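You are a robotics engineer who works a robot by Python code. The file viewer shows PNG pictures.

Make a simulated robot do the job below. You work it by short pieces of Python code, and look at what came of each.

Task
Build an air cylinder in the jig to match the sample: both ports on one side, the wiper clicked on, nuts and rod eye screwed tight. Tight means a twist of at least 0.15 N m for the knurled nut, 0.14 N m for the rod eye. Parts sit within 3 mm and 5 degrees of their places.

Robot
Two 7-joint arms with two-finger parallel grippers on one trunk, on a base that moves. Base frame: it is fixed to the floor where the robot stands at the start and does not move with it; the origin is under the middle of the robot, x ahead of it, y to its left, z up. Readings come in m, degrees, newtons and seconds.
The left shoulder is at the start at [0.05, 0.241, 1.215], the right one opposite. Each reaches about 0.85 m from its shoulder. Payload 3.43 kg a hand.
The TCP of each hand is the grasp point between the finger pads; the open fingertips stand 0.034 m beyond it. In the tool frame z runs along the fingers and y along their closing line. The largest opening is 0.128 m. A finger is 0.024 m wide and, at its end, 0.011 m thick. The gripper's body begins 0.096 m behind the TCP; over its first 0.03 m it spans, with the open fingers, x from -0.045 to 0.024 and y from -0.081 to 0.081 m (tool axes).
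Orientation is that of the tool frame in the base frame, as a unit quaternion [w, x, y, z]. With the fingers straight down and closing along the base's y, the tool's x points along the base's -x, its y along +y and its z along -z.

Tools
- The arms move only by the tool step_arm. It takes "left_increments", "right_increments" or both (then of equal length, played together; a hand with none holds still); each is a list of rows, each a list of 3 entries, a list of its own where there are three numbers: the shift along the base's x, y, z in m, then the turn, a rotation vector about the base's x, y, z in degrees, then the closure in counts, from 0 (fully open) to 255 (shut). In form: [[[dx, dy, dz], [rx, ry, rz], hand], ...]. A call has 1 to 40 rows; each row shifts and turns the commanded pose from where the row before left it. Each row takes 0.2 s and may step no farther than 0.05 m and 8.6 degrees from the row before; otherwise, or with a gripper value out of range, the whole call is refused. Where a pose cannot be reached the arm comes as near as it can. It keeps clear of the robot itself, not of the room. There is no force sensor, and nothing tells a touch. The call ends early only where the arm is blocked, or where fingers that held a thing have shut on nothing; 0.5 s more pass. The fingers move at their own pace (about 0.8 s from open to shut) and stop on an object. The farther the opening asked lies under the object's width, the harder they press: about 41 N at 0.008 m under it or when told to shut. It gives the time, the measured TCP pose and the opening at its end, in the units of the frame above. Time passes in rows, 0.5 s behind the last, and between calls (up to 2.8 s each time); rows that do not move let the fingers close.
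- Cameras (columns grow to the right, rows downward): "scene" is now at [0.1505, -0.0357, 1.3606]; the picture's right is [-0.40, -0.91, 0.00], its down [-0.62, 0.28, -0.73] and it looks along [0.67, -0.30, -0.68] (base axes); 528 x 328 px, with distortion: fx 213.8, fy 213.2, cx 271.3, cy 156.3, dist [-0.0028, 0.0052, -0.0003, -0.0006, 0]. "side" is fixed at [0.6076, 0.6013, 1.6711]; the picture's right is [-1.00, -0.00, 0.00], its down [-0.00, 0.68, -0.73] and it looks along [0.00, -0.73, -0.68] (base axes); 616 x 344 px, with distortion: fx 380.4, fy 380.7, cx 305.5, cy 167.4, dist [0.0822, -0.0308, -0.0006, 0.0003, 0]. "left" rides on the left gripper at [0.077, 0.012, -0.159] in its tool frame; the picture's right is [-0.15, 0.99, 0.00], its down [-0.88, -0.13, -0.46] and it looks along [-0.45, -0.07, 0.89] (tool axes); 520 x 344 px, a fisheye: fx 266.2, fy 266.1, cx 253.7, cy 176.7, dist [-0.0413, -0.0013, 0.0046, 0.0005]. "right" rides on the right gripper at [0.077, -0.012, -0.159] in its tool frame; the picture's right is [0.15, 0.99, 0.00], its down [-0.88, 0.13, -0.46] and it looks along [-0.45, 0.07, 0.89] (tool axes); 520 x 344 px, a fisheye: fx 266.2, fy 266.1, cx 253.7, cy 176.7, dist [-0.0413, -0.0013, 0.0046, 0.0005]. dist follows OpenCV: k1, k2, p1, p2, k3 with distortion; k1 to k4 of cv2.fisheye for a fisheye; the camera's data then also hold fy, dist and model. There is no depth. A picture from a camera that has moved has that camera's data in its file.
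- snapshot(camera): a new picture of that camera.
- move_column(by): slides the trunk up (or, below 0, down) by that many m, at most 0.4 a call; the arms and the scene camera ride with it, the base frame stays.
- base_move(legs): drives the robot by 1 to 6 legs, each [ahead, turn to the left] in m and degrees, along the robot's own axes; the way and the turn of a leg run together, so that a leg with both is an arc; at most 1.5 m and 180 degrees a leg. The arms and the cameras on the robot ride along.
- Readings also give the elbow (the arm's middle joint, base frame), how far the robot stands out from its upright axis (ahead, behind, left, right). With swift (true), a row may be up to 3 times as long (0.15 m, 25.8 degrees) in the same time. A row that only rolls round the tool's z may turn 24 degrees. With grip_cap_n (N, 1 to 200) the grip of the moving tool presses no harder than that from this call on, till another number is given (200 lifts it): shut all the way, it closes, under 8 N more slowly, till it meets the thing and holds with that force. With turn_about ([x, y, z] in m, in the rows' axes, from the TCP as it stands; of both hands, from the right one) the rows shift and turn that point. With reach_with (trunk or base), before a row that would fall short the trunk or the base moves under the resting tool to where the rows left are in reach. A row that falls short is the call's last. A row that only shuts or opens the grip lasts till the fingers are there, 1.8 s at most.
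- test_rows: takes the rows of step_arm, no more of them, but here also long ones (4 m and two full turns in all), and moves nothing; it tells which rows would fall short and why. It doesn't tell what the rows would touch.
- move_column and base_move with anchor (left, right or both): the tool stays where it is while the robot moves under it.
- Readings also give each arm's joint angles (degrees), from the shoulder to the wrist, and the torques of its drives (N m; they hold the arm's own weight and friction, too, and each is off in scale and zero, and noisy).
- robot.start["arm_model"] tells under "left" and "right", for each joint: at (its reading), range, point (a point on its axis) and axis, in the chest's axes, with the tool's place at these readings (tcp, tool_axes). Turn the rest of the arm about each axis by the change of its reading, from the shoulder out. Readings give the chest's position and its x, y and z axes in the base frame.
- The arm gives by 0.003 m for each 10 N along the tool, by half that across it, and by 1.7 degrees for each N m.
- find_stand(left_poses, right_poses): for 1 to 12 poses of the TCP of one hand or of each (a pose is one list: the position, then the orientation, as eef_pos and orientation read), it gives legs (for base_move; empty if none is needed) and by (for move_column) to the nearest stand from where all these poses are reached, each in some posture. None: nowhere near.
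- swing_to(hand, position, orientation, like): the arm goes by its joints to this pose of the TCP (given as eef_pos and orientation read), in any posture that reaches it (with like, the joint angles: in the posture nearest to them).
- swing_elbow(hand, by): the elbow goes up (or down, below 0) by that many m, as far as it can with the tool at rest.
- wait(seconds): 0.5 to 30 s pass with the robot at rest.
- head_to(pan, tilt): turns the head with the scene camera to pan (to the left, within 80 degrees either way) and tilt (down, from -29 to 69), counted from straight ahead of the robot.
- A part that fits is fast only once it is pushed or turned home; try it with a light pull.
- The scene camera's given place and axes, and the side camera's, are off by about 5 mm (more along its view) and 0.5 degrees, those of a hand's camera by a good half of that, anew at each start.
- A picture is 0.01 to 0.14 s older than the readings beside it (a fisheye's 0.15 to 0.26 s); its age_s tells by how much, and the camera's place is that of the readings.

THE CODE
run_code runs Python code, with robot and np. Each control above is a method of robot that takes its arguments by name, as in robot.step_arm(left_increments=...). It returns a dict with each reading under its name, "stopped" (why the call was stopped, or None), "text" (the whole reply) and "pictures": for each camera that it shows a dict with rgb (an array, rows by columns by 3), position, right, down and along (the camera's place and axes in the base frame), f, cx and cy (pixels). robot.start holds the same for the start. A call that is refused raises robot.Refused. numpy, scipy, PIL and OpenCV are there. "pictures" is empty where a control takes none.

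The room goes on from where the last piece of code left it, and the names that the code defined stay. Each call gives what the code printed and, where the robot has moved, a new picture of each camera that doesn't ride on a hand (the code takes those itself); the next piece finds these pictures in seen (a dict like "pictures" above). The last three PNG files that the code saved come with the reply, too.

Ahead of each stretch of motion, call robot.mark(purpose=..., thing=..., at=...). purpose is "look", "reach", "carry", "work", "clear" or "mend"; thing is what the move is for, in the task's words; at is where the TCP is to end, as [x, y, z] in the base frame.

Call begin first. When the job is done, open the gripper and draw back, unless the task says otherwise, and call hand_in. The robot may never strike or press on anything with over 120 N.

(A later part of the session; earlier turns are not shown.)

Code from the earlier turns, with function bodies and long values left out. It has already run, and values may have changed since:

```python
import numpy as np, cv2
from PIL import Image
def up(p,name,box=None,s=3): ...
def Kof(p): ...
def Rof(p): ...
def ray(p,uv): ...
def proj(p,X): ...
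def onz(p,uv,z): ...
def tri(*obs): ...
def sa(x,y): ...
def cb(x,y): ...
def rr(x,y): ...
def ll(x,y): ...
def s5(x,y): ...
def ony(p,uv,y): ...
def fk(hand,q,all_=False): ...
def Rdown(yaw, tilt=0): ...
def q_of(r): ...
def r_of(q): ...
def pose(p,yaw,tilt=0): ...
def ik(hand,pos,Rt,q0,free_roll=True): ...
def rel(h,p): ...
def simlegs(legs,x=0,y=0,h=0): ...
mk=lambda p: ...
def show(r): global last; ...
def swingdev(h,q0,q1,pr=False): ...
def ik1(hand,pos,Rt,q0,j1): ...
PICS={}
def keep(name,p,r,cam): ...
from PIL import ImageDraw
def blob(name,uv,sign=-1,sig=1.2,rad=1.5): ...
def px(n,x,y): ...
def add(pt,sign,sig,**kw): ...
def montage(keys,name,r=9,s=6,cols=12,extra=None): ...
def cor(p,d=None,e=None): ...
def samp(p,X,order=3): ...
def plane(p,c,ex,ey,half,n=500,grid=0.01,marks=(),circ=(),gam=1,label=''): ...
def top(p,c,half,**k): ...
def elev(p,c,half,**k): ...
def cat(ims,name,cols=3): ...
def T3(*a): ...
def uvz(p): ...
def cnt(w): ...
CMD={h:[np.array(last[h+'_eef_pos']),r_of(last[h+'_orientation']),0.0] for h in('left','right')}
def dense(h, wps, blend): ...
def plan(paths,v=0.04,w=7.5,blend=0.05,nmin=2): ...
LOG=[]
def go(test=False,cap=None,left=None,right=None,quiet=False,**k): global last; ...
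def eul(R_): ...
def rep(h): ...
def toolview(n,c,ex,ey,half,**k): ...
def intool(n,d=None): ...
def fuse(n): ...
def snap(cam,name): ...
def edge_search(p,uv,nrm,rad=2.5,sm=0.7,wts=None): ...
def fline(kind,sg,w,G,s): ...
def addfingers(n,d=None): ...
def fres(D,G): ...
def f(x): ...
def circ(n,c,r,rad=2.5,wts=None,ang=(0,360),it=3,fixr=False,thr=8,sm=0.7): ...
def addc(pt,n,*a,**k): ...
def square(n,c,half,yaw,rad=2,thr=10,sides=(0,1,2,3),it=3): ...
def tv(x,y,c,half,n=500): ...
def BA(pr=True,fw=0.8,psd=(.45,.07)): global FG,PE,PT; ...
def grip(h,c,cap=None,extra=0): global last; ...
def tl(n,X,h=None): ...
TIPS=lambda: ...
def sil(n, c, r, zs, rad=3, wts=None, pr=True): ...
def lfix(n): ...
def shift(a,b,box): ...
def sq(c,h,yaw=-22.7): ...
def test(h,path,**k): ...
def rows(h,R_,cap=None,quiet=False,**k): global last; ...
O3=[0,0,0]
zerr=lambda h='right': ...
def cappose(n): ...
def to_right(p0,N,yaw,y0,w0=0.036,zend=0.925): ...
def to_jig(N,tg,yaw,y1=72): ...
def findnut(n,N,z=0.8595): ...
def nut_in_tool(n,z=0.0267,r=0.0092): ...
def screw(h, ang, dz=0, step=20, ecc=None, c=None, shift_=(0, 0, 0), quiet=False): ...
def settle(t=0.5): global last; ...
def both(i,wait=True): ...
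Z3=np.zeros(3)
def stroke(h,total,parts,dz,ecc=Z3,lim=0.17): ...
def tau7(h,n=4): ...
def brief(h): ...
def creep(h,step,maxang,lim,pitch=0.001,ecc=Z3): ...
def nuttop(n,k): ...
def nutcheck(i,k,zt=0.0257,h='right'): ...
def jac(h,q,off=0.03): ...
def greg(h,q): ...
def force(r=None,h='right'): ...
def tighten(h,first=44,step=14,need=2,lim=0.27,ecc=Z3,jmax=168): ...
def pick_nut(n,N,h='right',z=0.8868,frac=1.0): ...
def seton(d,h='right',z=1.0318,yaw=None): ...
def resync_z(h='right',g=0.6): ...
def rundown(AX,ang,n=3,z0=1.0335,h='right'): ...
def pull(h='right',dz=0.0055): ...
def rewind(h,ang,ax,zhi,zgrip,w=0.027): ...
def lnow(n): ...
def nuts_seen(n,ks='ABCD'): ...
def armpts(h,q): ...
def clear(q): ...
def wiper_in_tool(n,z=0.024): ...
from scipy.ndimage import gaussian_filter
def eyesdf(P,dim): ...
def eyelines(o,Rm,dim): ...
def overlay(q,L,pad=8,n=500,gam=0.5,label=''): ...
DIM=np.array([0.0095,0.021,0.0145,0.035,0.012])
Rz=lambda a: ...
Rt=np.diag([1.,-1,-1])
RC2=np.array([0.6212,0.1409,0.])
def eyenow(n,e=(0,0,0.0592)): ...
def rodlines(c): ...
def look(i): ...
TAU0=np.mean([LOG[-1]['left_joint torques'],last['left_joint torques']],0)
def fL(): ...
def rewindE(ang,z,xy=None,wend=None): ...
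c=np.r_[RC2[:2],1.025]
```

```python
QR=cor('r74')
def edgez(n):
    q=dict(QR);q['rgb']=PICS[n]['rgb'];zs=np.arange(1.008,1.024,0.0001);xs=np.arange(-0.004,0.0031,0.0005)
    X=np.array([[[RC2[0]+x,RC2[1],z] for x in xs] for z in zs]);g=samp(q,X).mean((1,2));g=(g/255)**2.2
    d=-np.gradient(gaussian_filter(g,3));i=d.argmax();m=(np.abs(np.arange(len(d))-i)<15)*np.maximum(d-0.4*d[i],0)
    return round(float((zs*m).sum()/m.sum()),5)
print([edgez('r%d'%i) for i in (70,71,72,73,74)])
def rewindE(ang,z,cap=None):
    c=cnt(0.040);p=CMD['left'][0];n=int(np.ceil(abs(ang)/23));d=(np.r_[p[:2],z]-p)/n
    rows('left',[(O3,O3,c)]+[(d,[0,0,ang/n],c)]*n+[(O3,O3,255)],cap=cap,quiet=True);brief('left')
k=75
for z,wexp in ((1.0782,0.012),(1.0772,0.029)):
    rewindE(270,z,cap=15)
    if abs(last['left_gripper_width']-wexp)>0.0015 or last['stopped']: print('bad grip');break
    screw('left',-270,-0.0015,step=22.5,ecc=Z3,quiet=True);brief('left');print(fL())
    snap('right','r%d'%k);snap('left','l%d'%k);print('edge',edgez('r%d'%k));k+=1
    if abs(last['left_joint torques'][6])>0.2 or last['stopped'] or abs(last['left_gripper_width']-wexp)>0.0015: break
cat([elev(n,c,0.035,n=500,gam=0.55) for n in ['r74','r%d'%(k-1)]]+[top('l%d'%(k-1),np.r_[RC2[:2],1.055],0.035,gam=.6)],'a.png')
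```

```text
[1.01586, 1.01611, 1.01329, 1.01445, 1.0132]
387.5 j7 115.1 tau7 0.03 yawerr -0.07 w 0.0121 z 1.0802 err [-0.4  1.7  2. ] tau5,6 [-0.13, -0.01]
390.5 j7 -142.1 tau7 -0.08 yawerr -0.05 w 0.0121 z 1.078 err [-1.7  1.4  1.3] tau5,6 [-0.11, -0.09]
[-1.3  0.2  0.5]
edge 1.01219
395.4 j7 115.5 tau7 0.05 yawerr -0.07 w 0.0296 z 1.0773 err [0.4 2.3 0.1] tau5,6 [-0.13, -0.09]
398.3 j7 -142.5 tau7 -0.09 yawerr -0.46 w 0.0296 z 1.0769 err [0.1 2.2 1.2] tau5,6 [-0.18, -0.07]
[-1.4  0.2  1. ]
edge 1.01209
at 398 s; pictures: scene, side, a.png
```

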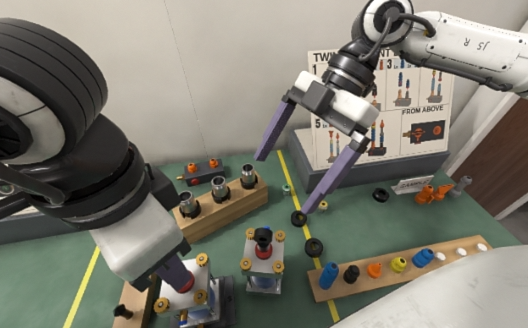

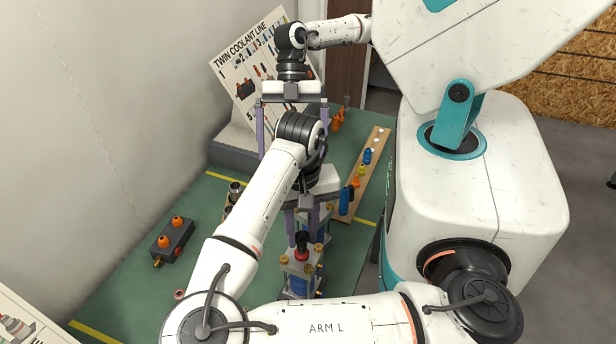

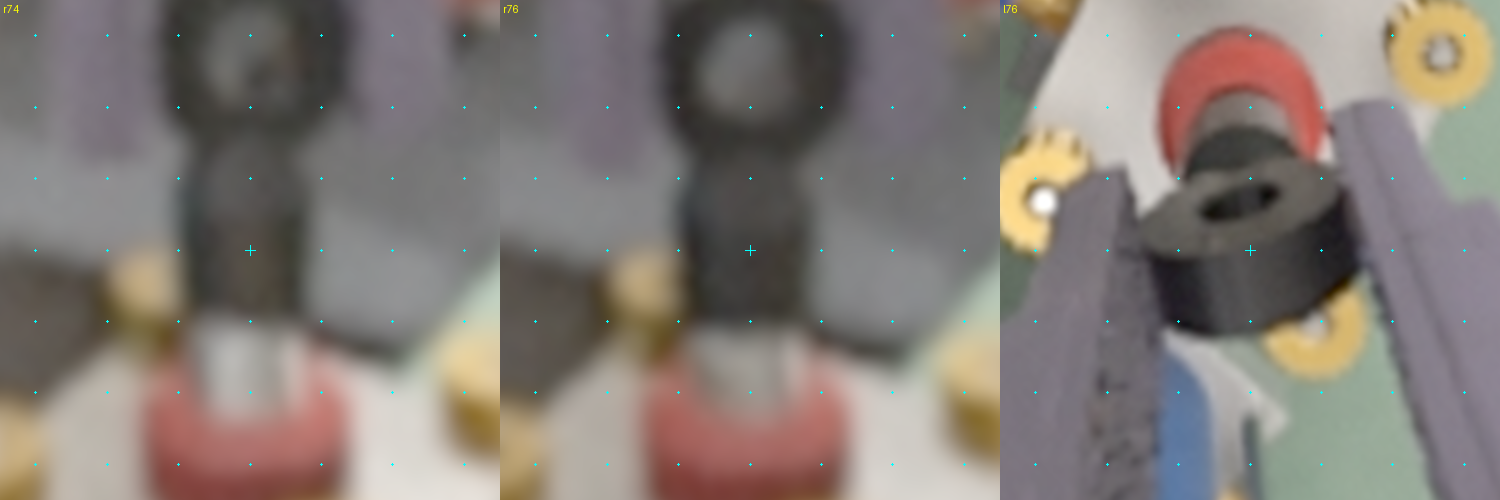

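```python
def same(n):
    q=dict(QR);q['rgb']=PICS[n]['rgb'];return q
c2=np.r_[RC2[:2],1.03]
cat([elev(same(n),c2,0.04,n=370,gam=0.6,label=n) for n in ['r62','r67','r71','r72','r73','r74','r75','r76']],'a.png',cols=4)
cat([top(n,np.r_[RC2[:2],1.01],0.03,n=370,gam=0.8) for n in ['l67','l68','l69','l71','l72','l74','l75','l76']],'b.png',cols=4)
```

```text
at 398 s; pictures: a.png, b.png
```

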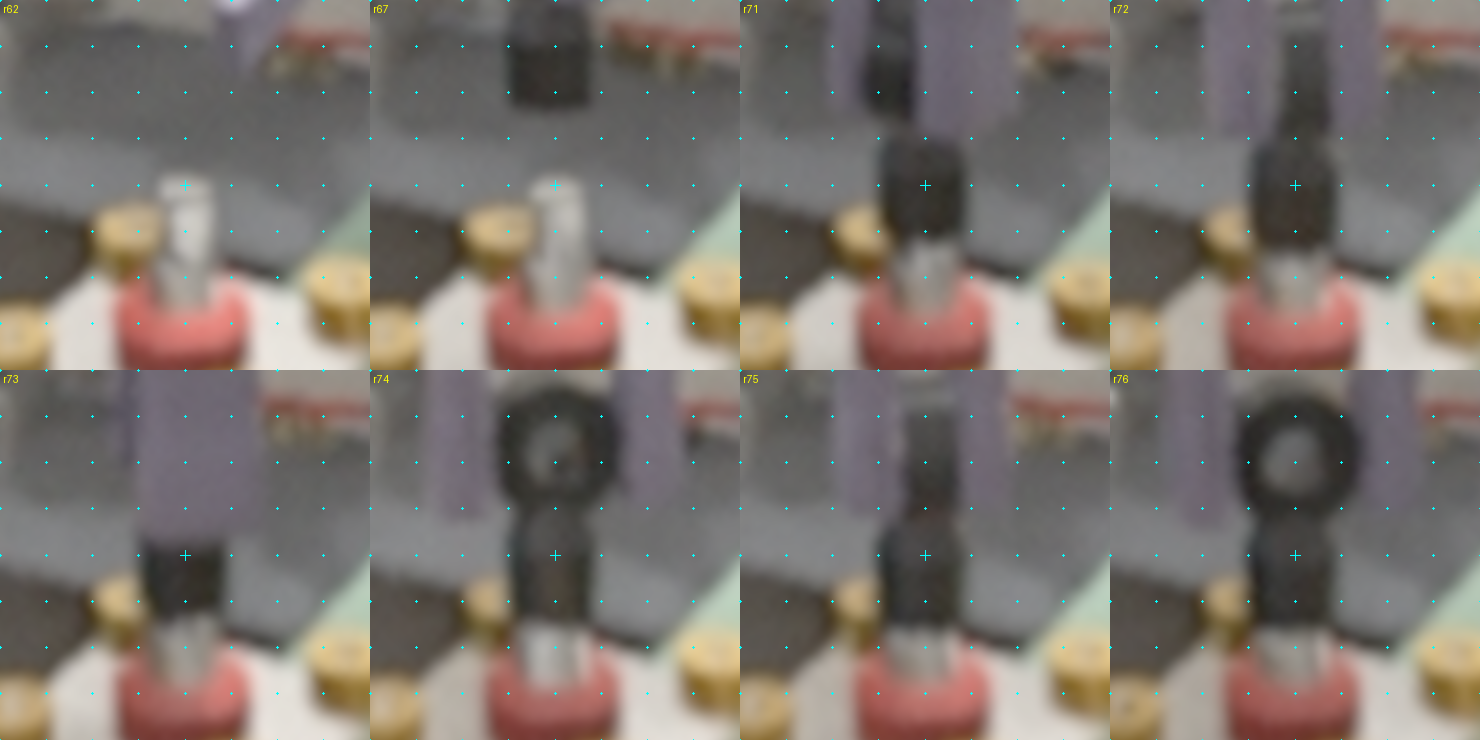

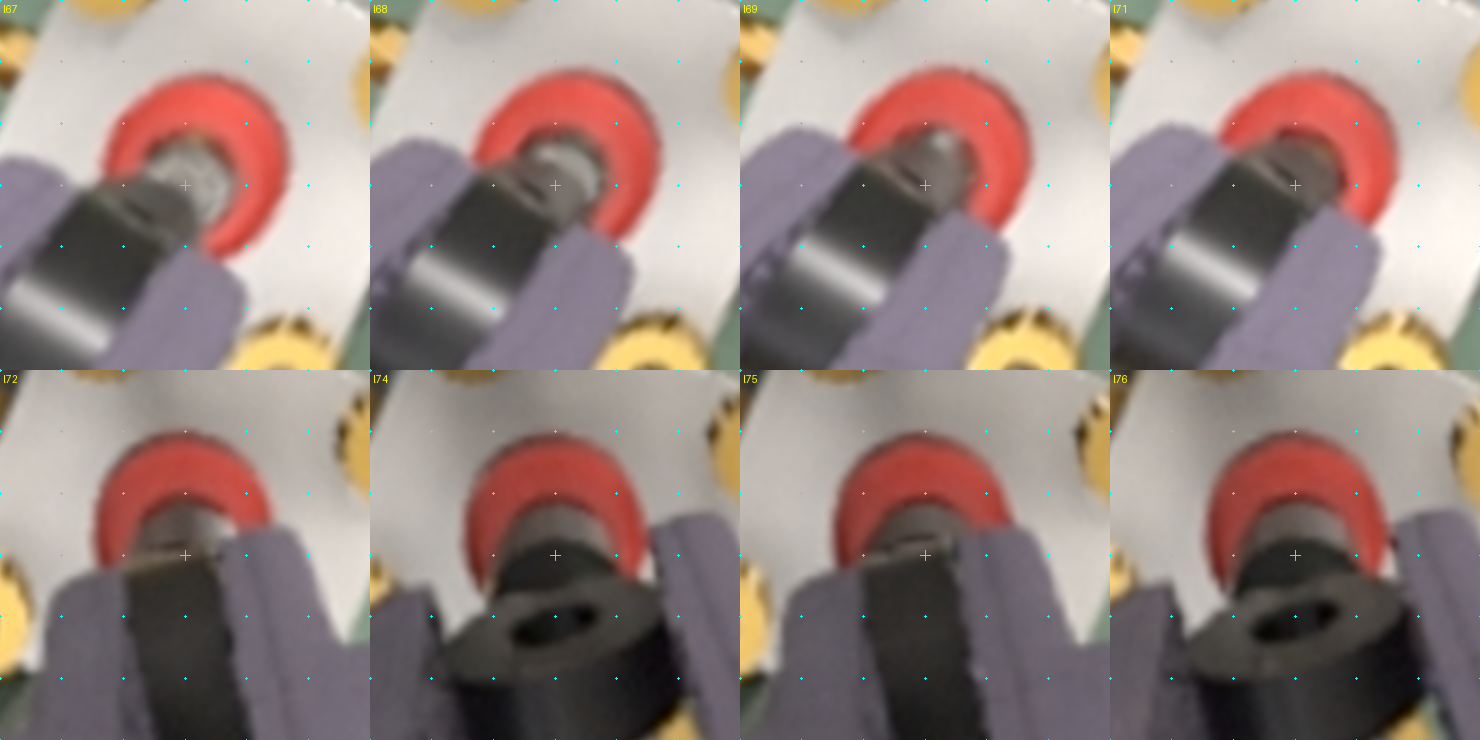

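```python
def stroke(parts,wexp,pitch=0.00125):
    for a in parts:
        screw('left',-a,-pitch*a/360,step=22.5,ecc=Z3,quiet=True);brief('left')
        if abs(last['left_joint torques'][6])>0.2 or last['stopped'] or abs(last['left_gripper_width']-wexp)>0.001: return False
    return True
rewindE(270,1.0755)
ok=stroke([135,135],0.012);print(ok,fL())
snap('right','r77');snap('left','l77');print('edge',edgez('r77'))
cat([elev(same(n),c2,0.04,n=500,gam=0.6,label=n) for n in ['r75','r77']]+[top('l77',np.r_[RC2[:2],1.052],0.035,gam=.6)],'a.png')
```

```text
404.4 j7 116.1 tau7 0.03 yawerr -0.07 w 0.0118 z 1.0768 err [0.  2.  1.3] tau5,6 [-0.1, -0.03]
406.3 j7 -11.0 tau7 -0.1 yawerr -0.16 w 0.0118 z 1.0765 err [0.3 1.8 1.5] tau5,6 [0.2, 0.02]
407.9 j7 -142.3 tau7 -0.01 yawerr -0.05 w 0.0118 z 1.0752 err [-0.3  1.5  0.6] tau5,6 [-0.22, -0.19]
True [-1.   0.1  1.3]
edge 1.0118
at 408 s; pictures: scene, side, a.png
```

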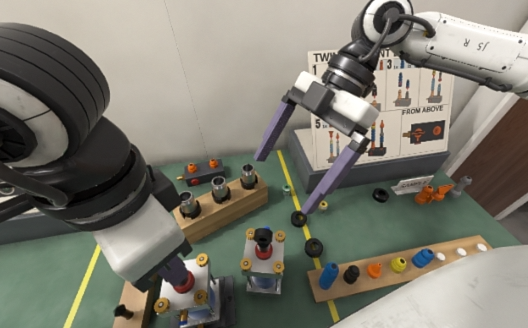

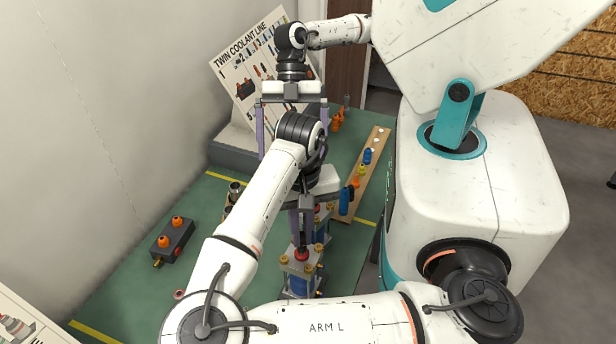

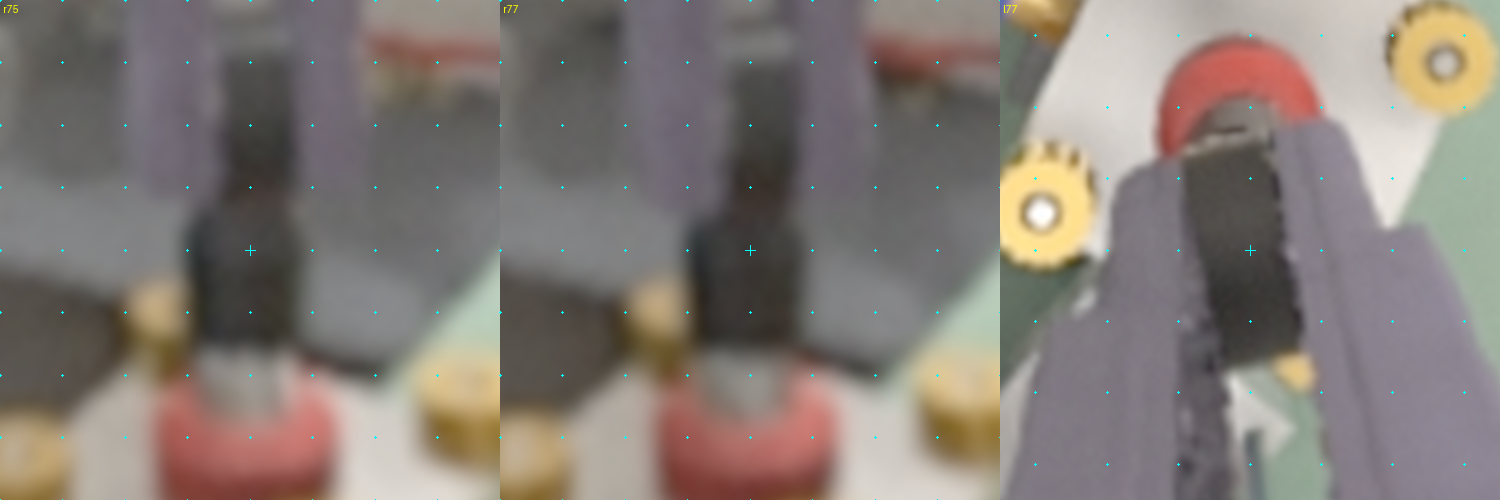

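```python
def prof(n,x0,x1,z0,z1):
    q=same(n);zs=np.arange(z0,z1,0.0001);xs=np.arange(x0,x1,0.0003)
    X=np.array([[[RC2[0]+x,RC2[1],z] for x in xs] for z in zs]);return zs,samp(q,X).mean((1,2))
def cross(n,x0,x1,z0,z1):
    zs,g=prof(n,x0,x1,z0,z1);d=np.abs(np.gradient(gaussian_filter(g,4)));i=d.argmax();m=(np.abs(np.arange(len(d))-i)<25)*np.maximum(d-0.25*d[i],0)
    return round(float((zs*m).sum()/m.sum())*1000,2)
for n in ['r70','r71','r72','r73','r74','r75','r76','r77']:
    print(n,'bottom',cross(n,-0.005,0.004,1.007,1.022),'top',cross(n,-0.002,0.005,1.055,1.072),'wiper low',cross(n,-0.002,0.008,0.978,0.990))
im=Image.new('RGB',(1000,600),'white');d=ImageDraw.Draw(im)
for n,col in zip(['r71','r72','r74','r75','r76','r77'],['black','red','green','blue','orange','magenta']):
    zs,g=prof(n,-0.002,0.004,0.975,1.075);d.line([((z-0.975)*1e4,600-v*2.5) for z,v in zip(zs,g)],fill=col)
for z in range(0,1000,50): d.line([z,590,z,600],fill='black');d.text((z,578),'%d'%(975+z/10),fill='black')
im.save('a.png')
```

```text
r70 bottom 1016.97 top 1060.91 wiper low 986.26
r71 bottom 1017.16 top 1059.9 wiper low 985.54
r72 bottom 1014.27 top 1070.4 wiper low 985.82
r73 bottom 1015.76 top 1070.31 wiper low 985.71
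r74 bottom 1014.08 top 1066.99 wiper low 986.8
r75 bottom 1013.22 top 1068.85 wiper low 986.95
r76 bottom 1013.21 top 1065.18 wiper low 987.38
r77 bottom 1013.0 top 1060.24 wiper low 987.38
at 408 s; pictures: a.png
```

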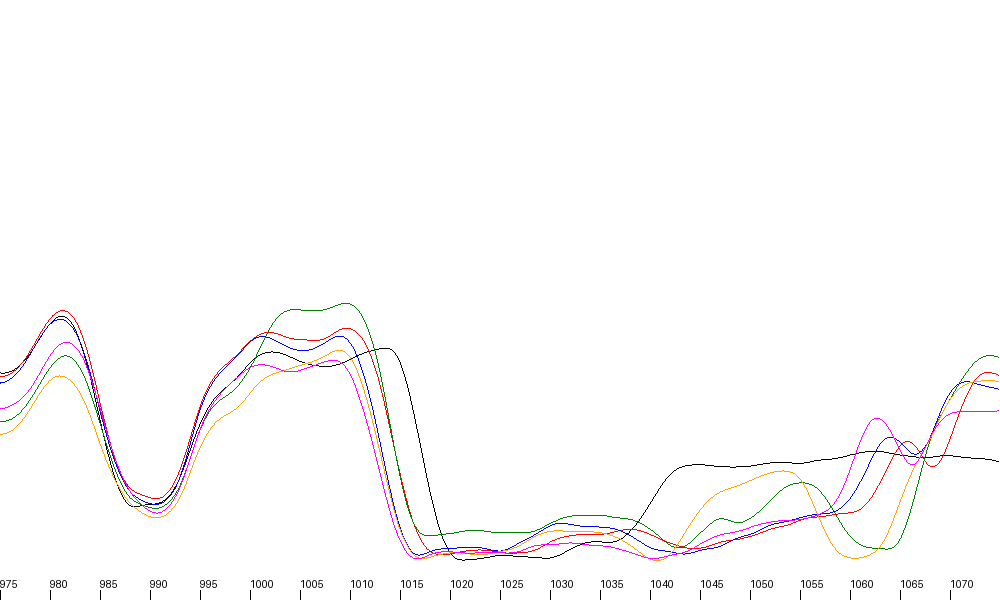

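```python
k=78
for z,wexp in ((1.0748,0.0295),(1.0741,0.012)):
    rewindE(270,z)
    if abs(last['left_gripper_width']-wexp)>0.0015 or last['stopped']: print('bad grip');break
    ok=stroke([135,135],wexp);print(ok,fL())
    snap('right','r%d'%k);snap('left','l%d'%k);print('bottom',cross('r%d'%k,-0.005,0.004,1.005,1.020));k+=1
    if not ok: break
n='r%d'%(k-1)
cat([elev(same(n),c2,0.04,n=500,gam=0.6,label=n) for n in ['r77',n]]+[top('l%d'%(k-1),np.r_[RC2[:2],1.052],0.035,gam=.6)],'a.png')
def plotp(ns):
    im=Image.new('RGB',(1000,400),'white');d=ImageDraw.Draw(im)
    for j,(n,col) in enumerate(zip(ns,['black','red','green','blue','orange','magenta'])):
        zs,g=prof(n,-0.002,0.004,0.975,1.075);d.line([((z-0.975)*1e4,400-v*2.5) for z,v in zip(zs,g)],fill=col);d.text((500,10+12*j),n,fill=col)
    for z in range(0,1000,50): d.line([z,390,z,400],fill='black');d.text((z,378),'%d'%(975+z/10),fill='black')
    im.save('b.png')
plotp(['r%d'%i for i in range(k-6,k)])
```

```text
412.8 j7 116.8 tau7 -0.02 yawerr -0.07 w 0.0295 z 1.075 err [-1.3  1.5  0.2] tau5,6 [-0.17, -0.11]
414.5 j7 -10.7 tau7 -0.08 yawerr 0.0 w 0.0295 z 1.0749 err [-1.4  1.6  0.6] tau5,6 [-0.1, 0.0]
416.2 j7 -142.0 tau7 -0.14 yawerr -0.05 w 0.0295 z 1.0746 err [-1.2  1.5  0.7] tau5,6 [-0.27, -0.05]
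True [-0.7  0.4  0.2]
bottom 1011.8
422.1 j7 116.9 tau7 0.05 yawerr -0.07 w 0.0118 z 1.075 err [-0.2  0.5  0.9] tau5,6 [-0.08, -0.05]
423.7 j7 -10.6 tau7 -0.01 yawerr -0.1 w 0.0118 z 1.0746 err [-0.3  0.3  1. ] tau5,6 [-0.21, -0.02]
425.4 j7 -142.3 tau7 -0.05 yawerr -0.46 w 0.0118 z 1.073 err [-0.5  0.5 -0.2] tau5,6 [-0.18, -0.04]
True [-1.2  0.4  2.9]
bottom 1011.13
at 425 s; pictures: scene, side, a.png, b.png
```

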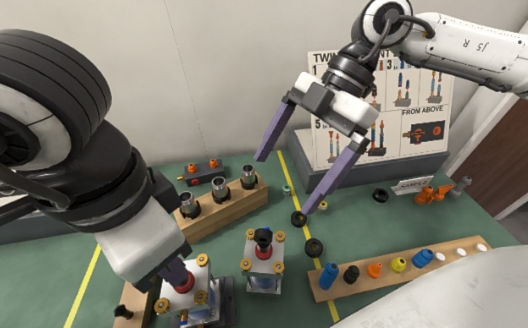

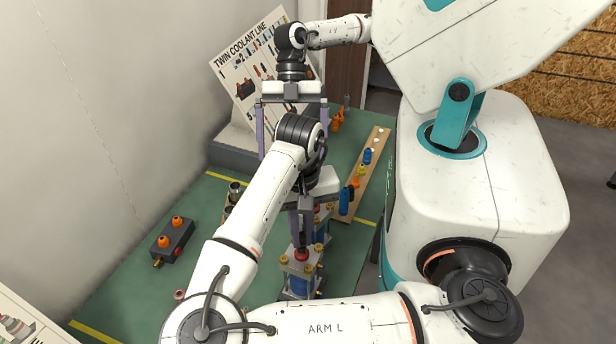

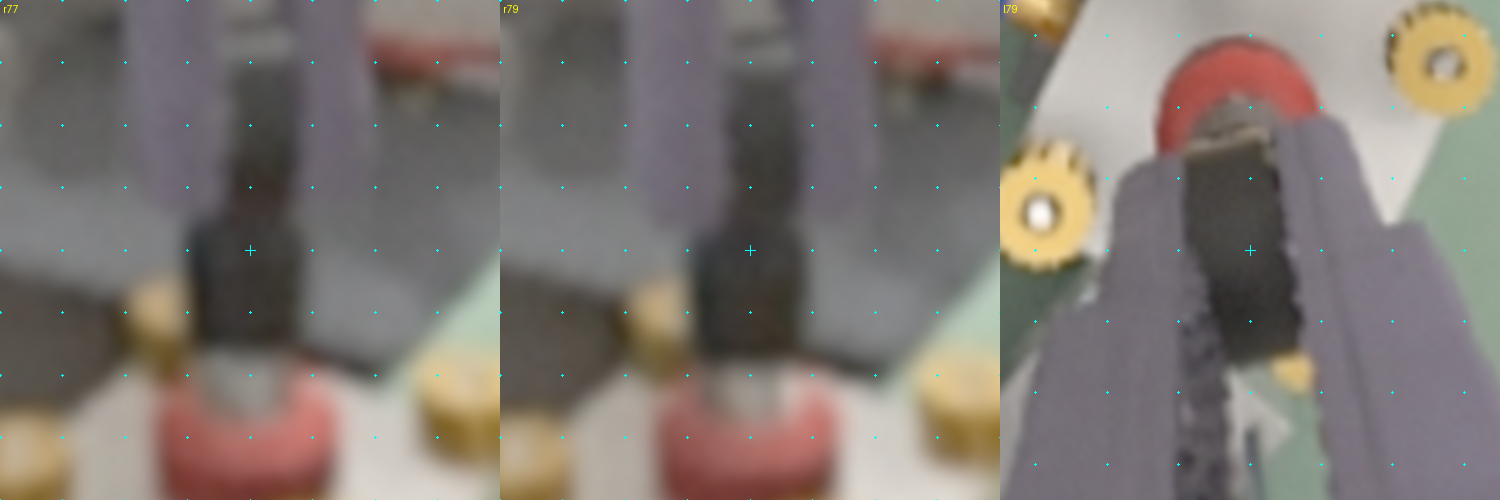

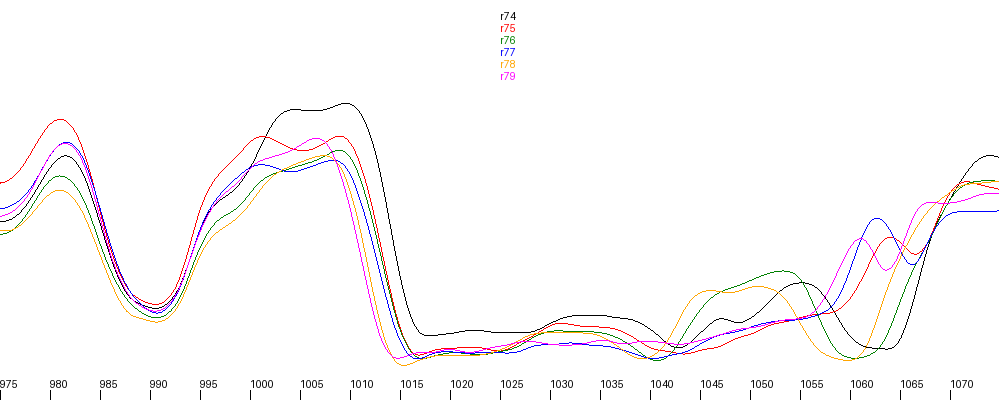

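```python
for z,wexp in ((1.0732,0.0295),(1.0724,0.012)):
    rewindE(270,z)
    if abs(last['left_gripper_width']-wexp)>0.0015 or last['stopped']: print('bad grip');break
    ok=stroke([135,135],wexp,pitch=0.002);print(ok,fL())
    snap('right','r%d'%k);snap('left','l%d'%k);print('bottom',cross('r%d'%k,-0.005,0.004,1.005,1.020));k+=1
    if not ok: break
n='r%d'%(k-1)
cat([elev(same(n),c2,0.04,n=500,gam=0.6,label=n) for n in ['r79',n]]+[top('l%d'%(k-1),np.r_[RC2[:2],1.052],0.035,gam=.6)],'a.png')
plotp(['r%d'%i for i in range(k-6,k)])
```

```text
430.3 j7 117.7 tau7 0.07 yawerr -0.07 w 0.0295 z 1.073 err [ 0.   1.6 -0.2] tau5,6 [-0.11, -0.13]
432.1 j7 -10.8 tau7 -0.11 yawerr 0.0 w 0.0295 z 1.0727 err [0.5 1.9 0.2] tau5,6 [-0.19, -0.03]
433.7 j7 -142.1 tau7 -0.07 yawerr -0.21 w 0.0295 z 1.0726 err [0.4 1.4 0.9] tau5,6 [-0.24, -0.04]
True [-1.1  0.2  0.2]
bottom 1010.66
439.8 j7 117.5 tau7 0.0 yawerr 0.06 w 0.0118 z 1.0731 err [0.4 1.8 0.7] tau5,6 [-0.27, -0.03]
441.3 j7 -10.4 tau7 -0.11 yawerr 0.0 w 0.0118 z 1.073 err [0.1 1.3 1.3] tau5,6 [0.01, -0.32]
443.0 j7 -142.4 tau7 -0.12 yawerr -0.46 w 0.0118 z 1.073 err [0.1 1.3 2.1] tau5,6 [-0.19, -0.13]
True [-1.3 -0.2 -1.5]
bottom 1010.26
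at 443 s; pictures: scene, side, a.png, b.png
```

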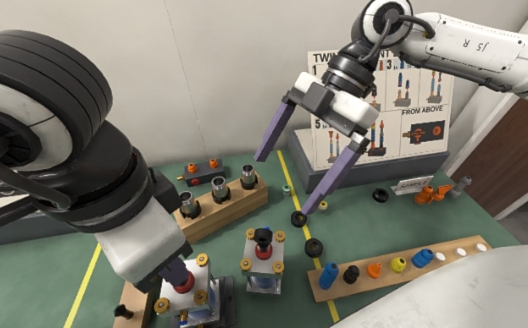

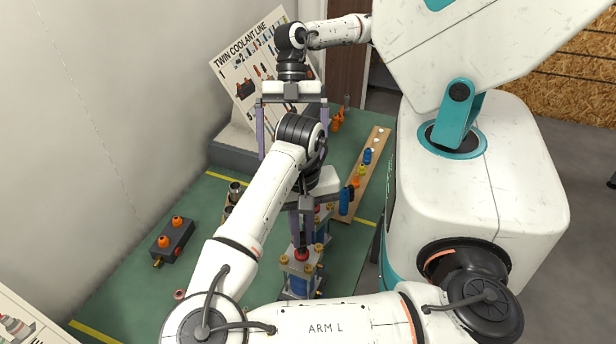

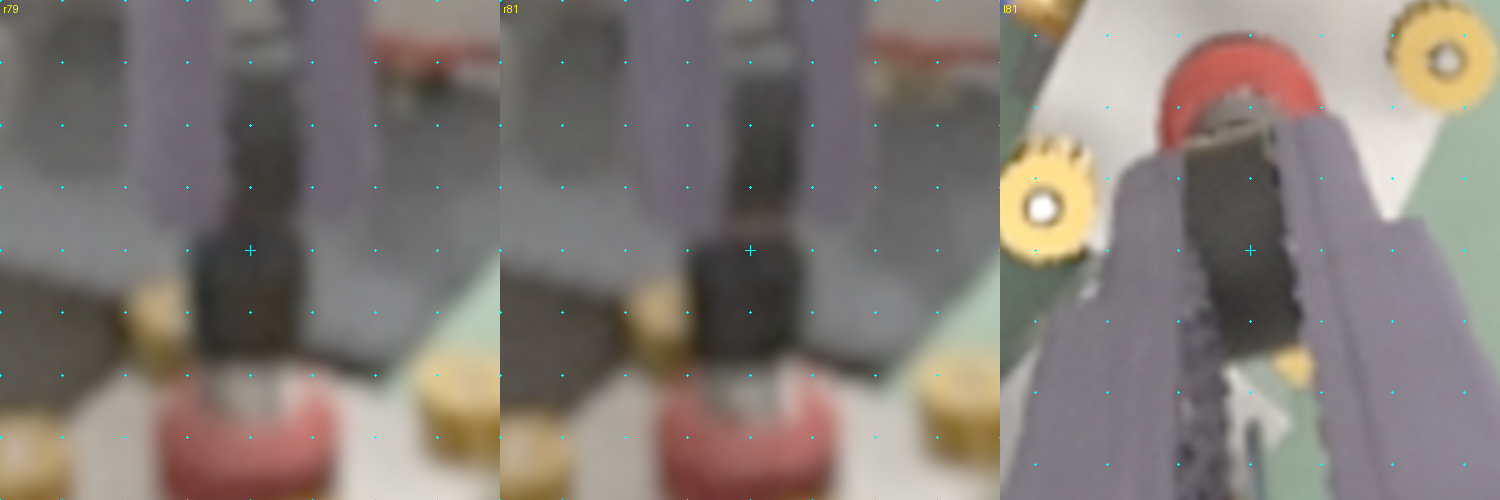

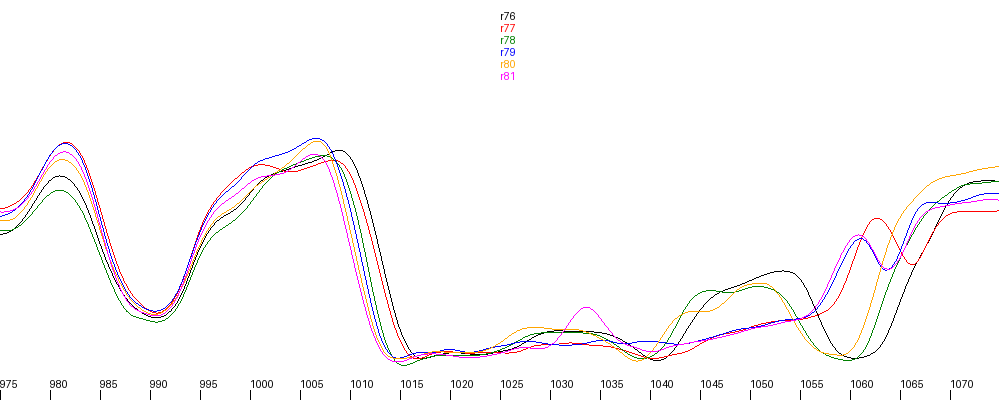

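```python
c3=np.r_[RC2[:2],1.008]
cat([elev(same(n),c3,0.02,n=300,gam=1.0,label=n,grid=0) for n in ['r62','r67','r69','r71','r72','r73','r74','r75','r76','r77','r78','r79','r80','r81']],'a.png',cols=5)
ims=[]
for n in ['l22','l23','l24','l26','l30','l33','l40','l50','l55','l57','l62']:
    try: ims.append(elev(n,np.r_[RC2[:2],1.01],0.03,n=370,gam=1,grid=0.01))
    except Exception as e: print(n,e)
cat(ims,'b.png',cols=4)
ims=[]
for n in ['r16','r17','r18','r19','r20','l17','l18','l19','l20']:
    im=Image.fromarray(PICS[n]['rgb']);ImageDraw.Draw(im).text((3,3),n,fill='yellow');ims.append(im)
cat(ims,'c.png')
```

```text
at 443 s; pictures: a.png, b.png, c.png
```

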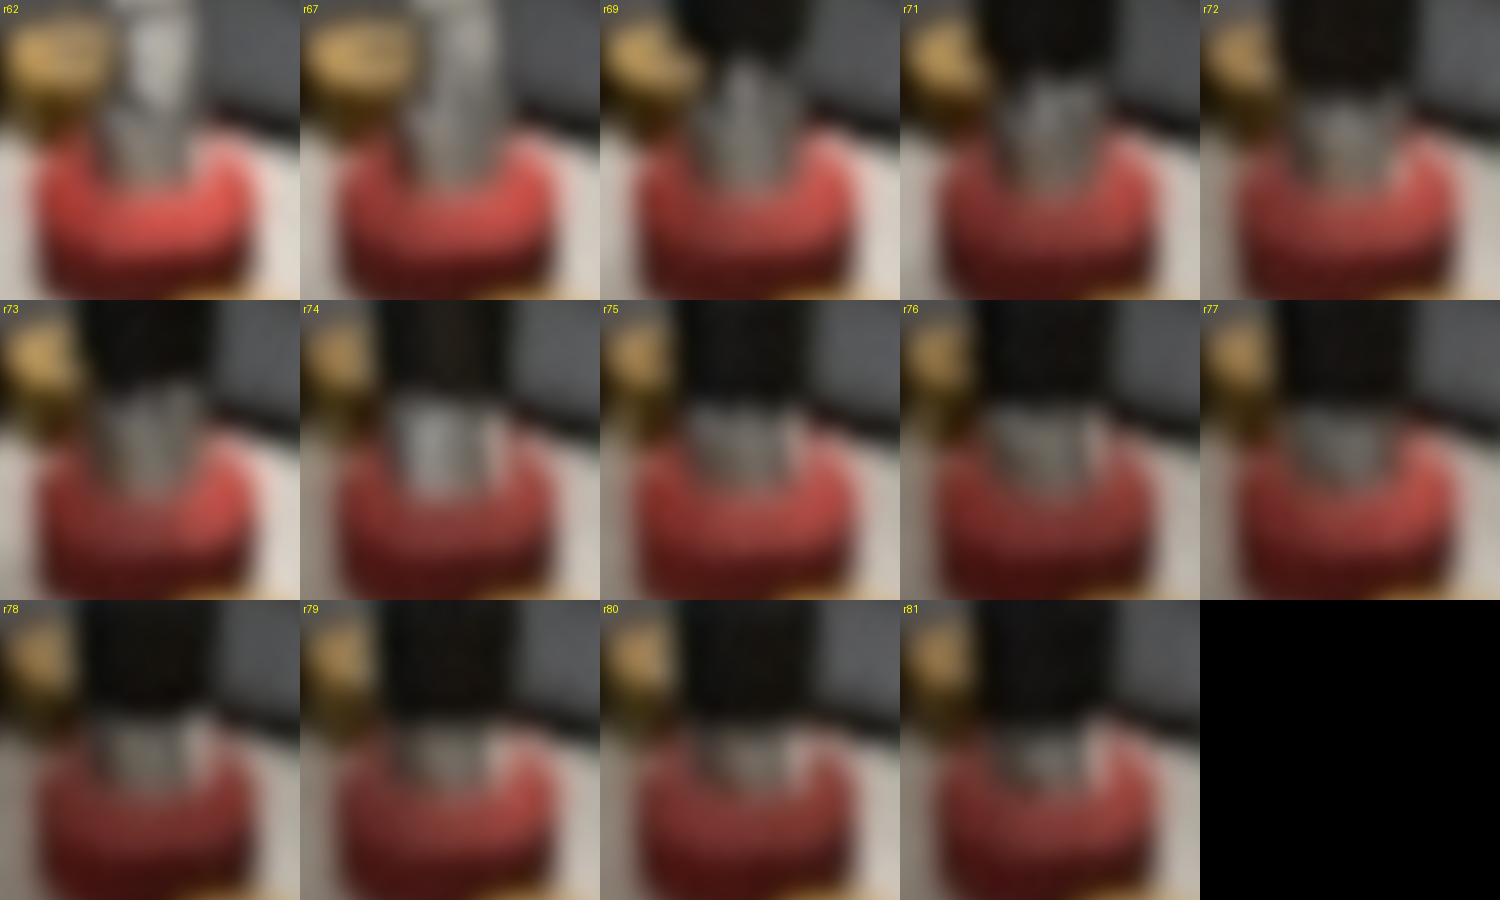

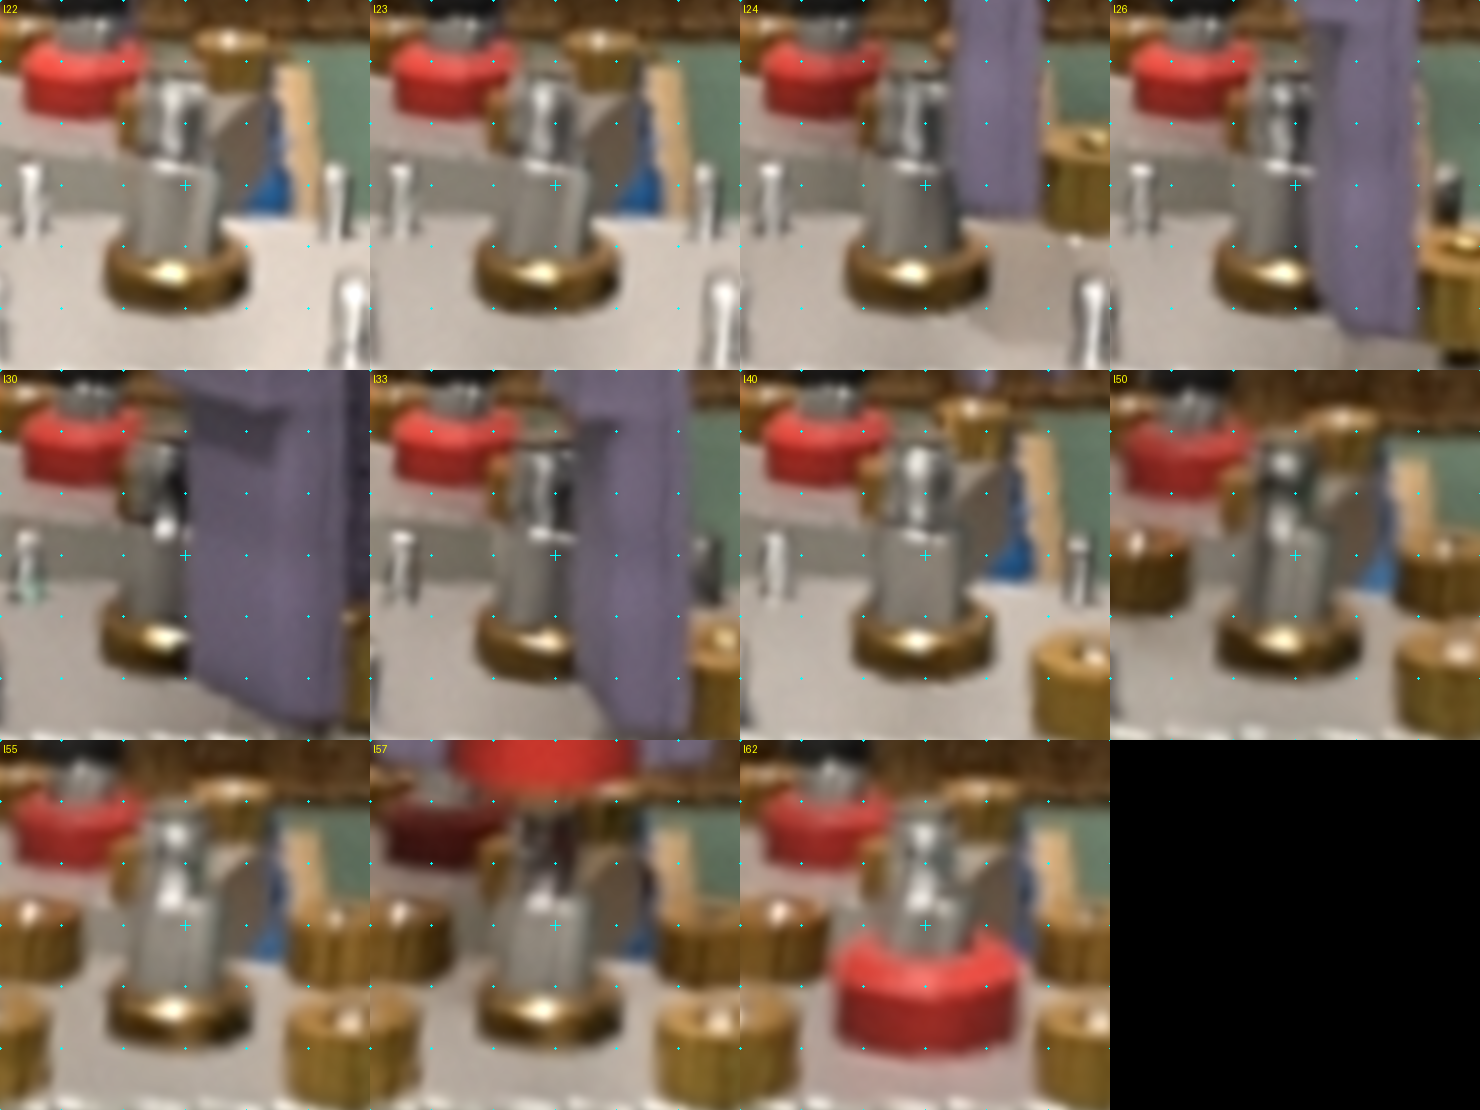

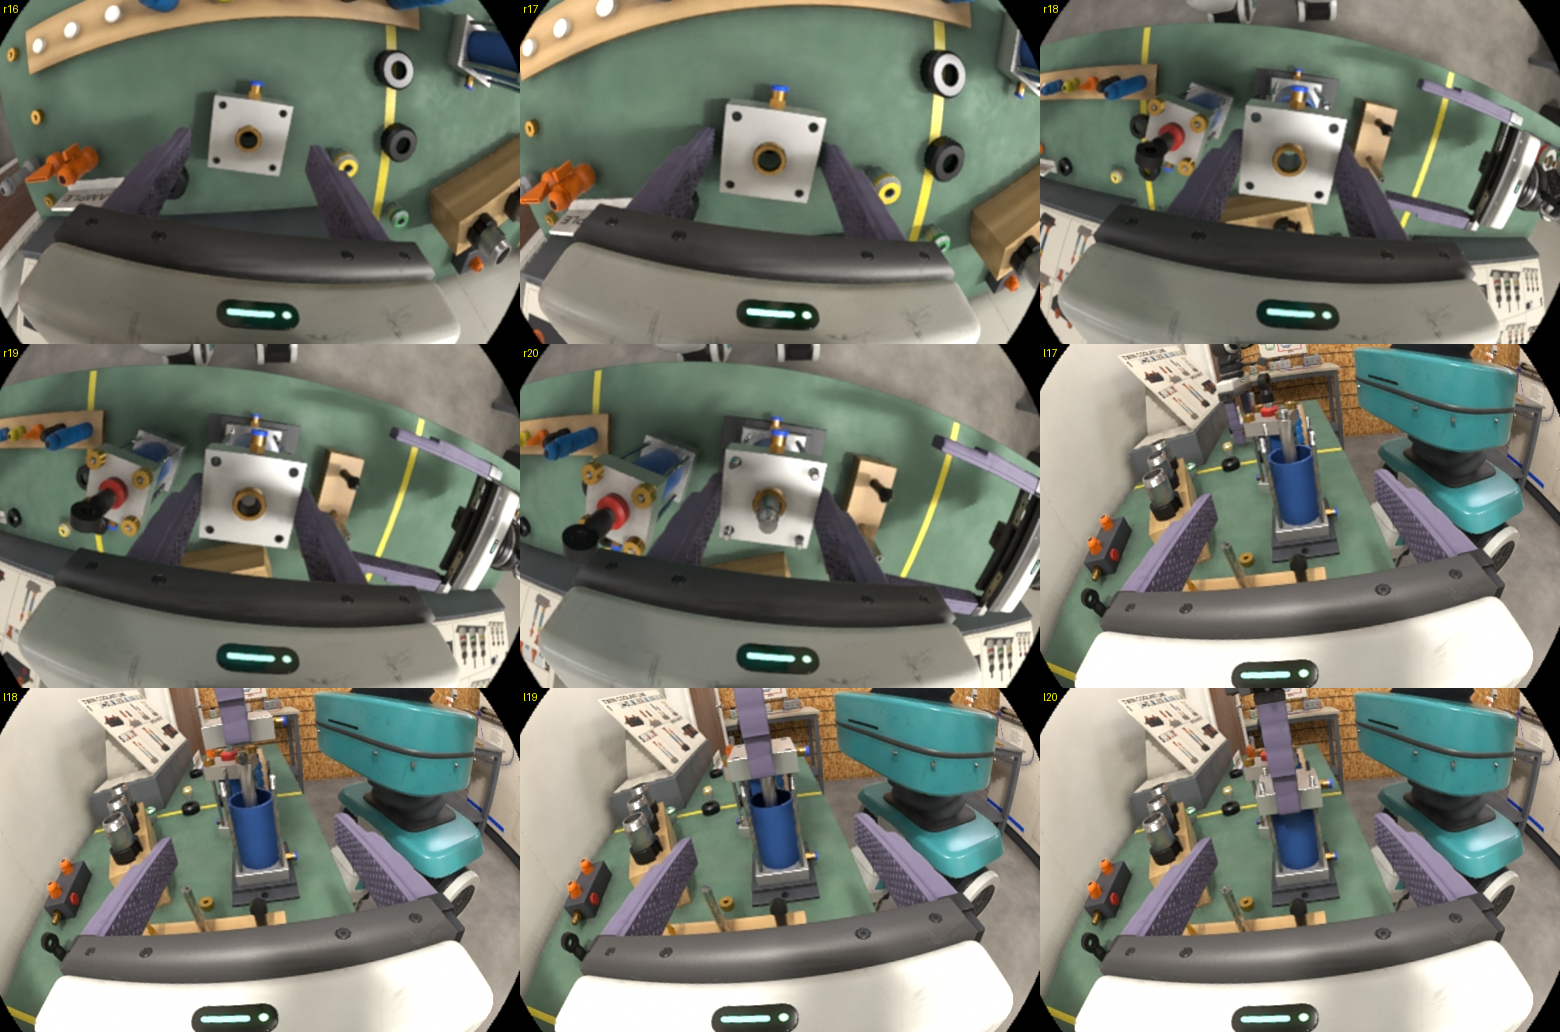

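```python
rewindE(270,1.0718)
ok=stroke([90,90,90],0.0295,pitch=0.002);print(ok,fL())
snap('right','r%d'%k);snap('left','l%d'%k);print('bottom',cross('r%d'%k,-0.005,0.004,1.005,1.020));k+=1
n='r%d'%(k-1)
cat([elev(same(n),c2,0.04,n=500,gam=0.6,label=n) for n in ['r80',n]]+[top('l%d'%(k-1),np.r_[RC2[:2],1.052],0.035,gam=.6)],'a.png')
plotp(['r%d'%i for i in range(k-6,k)])
```

```text
448.0 j7 118.3 tau7 0.03 yawerr 0.17 w 0.0294 z 1.0728 err [-0.4  1.4  1. ] tau5,6 [-0.08, -0.04]
449.4 j7 32.8 tau7 -0.03 yawerr -0.21 w 0.0294 z 1.0728 err [0.4 1.4 1.5] tau5,6 [0.02, -0.05]
450.6 j7 -54.1 tau7 -0.02 yawerr -0.18 w 0.0294 z 1.0728 err [0.3 1.7 2. ] tau5,6 [-0.13, -0.08]
451.8 j7 -142.3 tau7 -0.06 yawerr -0.37 w 0.0294 z 1.0727 err [0.1 1.1 2.4] tau5,6 [-0.18, -0.13]
True [-1.5  0.4  0.8]
bottom 1010.27
at 452 s; pictures: scene, side, a.png, b.png
```

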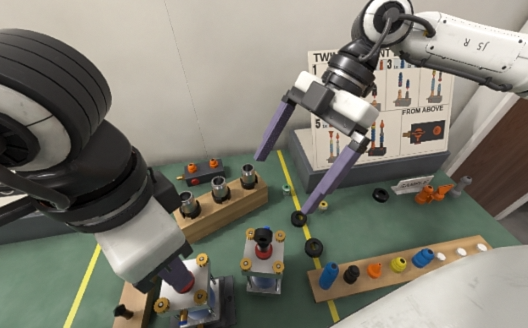

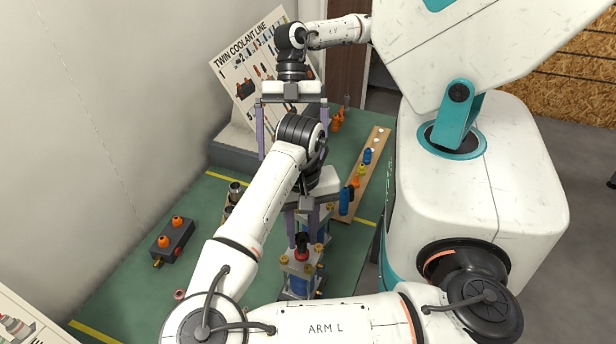

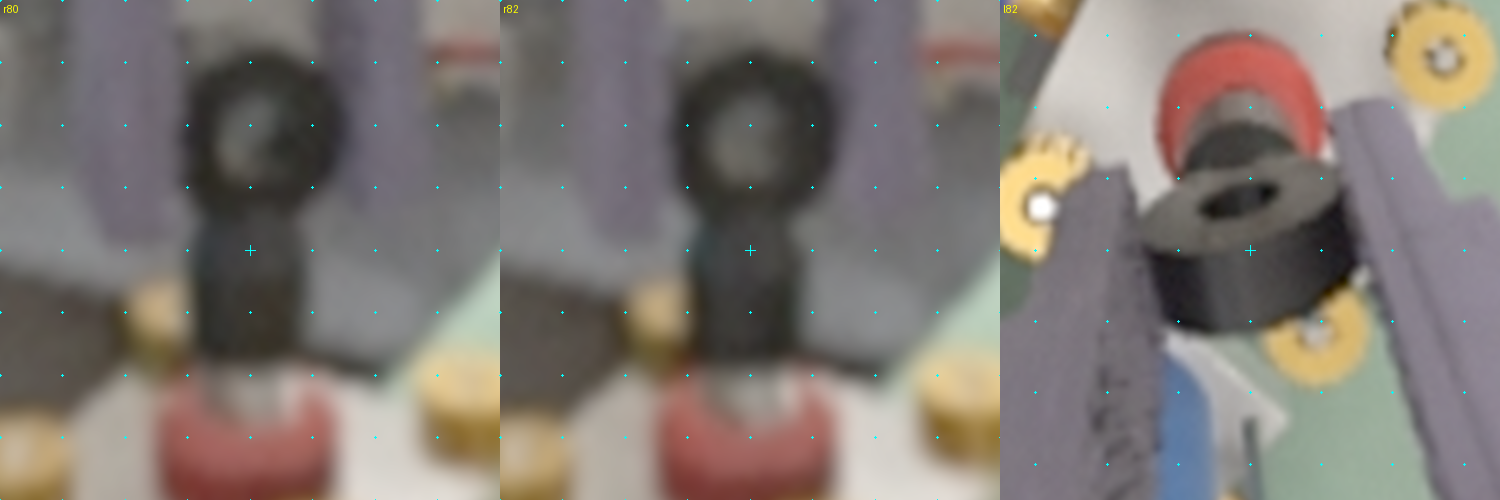

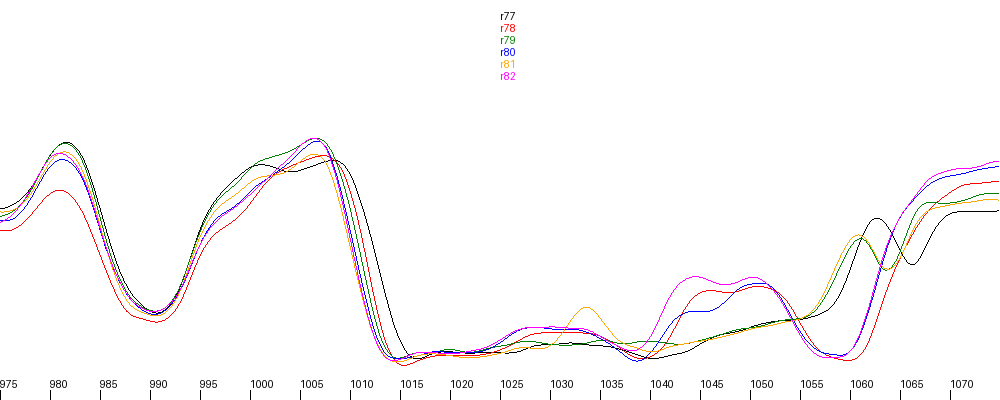

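```python
T_=[r['left_joint torques'] for r in LOG[-30:] if abs(r['left_joint angles'][6]+142)<2]
TAU_A=TAU0.copy();TAU0=np.mean(T_,0);print(len(T_),TAU0.round(2),np.std(T_,0).round(2))
rows('left',[(O3,O3,255),([0,0,-0.004],O3,255),([0,0,-0.004],O3,255)],cap=200);print(fL())
F=fL()
if np.abs(F[:2]).max()<6 and not last['stopped']:
    screw('left',-20,-0.002,step=7,ecc=Z3,quiet=True);brief('left');print(fL());tau7('left',2)
```

```text
10 [15.53  0.22  3.64 -1.32 -0.17 -0.07 -0.07] [0.55 0.29 0.25 0.19 0.07 0.08 0.04]
452.5 left [0.622, 0.1409, 1.0725] [-75.21  -0.57   0.01] err mm [ 0.2  1.1 10.2] deg [-0.55 -0.15 -0.21] w 0.0289 
    q [96.0, 22.2, -75.6, 122.8, -76.4, 100.4, -142.2] tau [7.94, 0.4, -0.85, -0.08, -0.31, -0.18, 0.1]
[ -0.2  -1.3 -20.3]
453.5 j7 -161.1 tau7 -0.36 yawerr 0.54 w 0.0289 z 1.0711 err [-0.4  0.1 10.8] tau5,6 [-0.15, -0.07]
[ -0.7  -1.1 -19.7]
   tau7 [-0.26, -0.18]
at 454 s; pictures: scene, side
```

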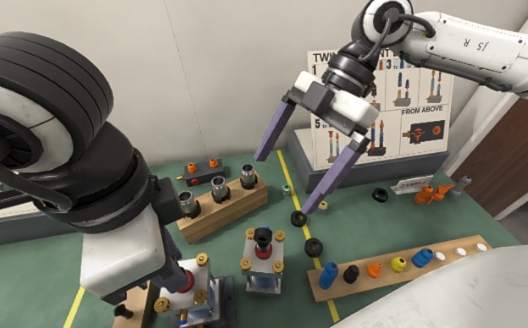

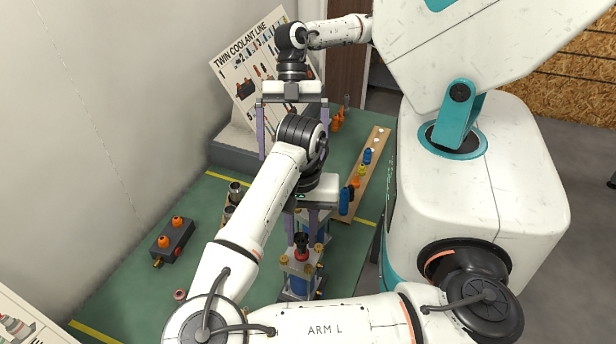

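```python
snap('right','r%d'%k);snap('left','l%d'%k);print('bottom',cross('r%d'%k,-0.005,0.004,1.005,1.020));k+=1
n='r%d'%(k-1)
cat([elev(same(n),c2,0.04,n=500,gam=0.6,label=n) for n in ['r82',n]]+[top('l%d'%(k-1),np.r_[RC2[:2],1.052],0.035,gam=.6)],'a.png')
rep('left');print(fL())
Rr=Rt@Rz(90)
cat([overlay(intool(n),eyelines(np.array([0,0,0.0572]),Rr,DIM),n=600,pad=15,label=n) for n in ['l82','l83']],'b.png')
```

```text
bottom 1009.72
454.5 left [0.6214, 0.1399, 1.0711] [-94.78  -0.06   0.41] err mm [-0.4  0.1 10.8] deg [-0.1  -0.4   0.22] w 0.0289 
    q [94.5, 21.5, -74.3, 122.7, -77.2, 102.2, -161.3] tau [8.19, -0.14, -0.99, -0.08, -0.11, -0.15, -0.18]
[ -0.7  -0.9 -20.2]
at 454 s; pictures: a.png, b.png
```

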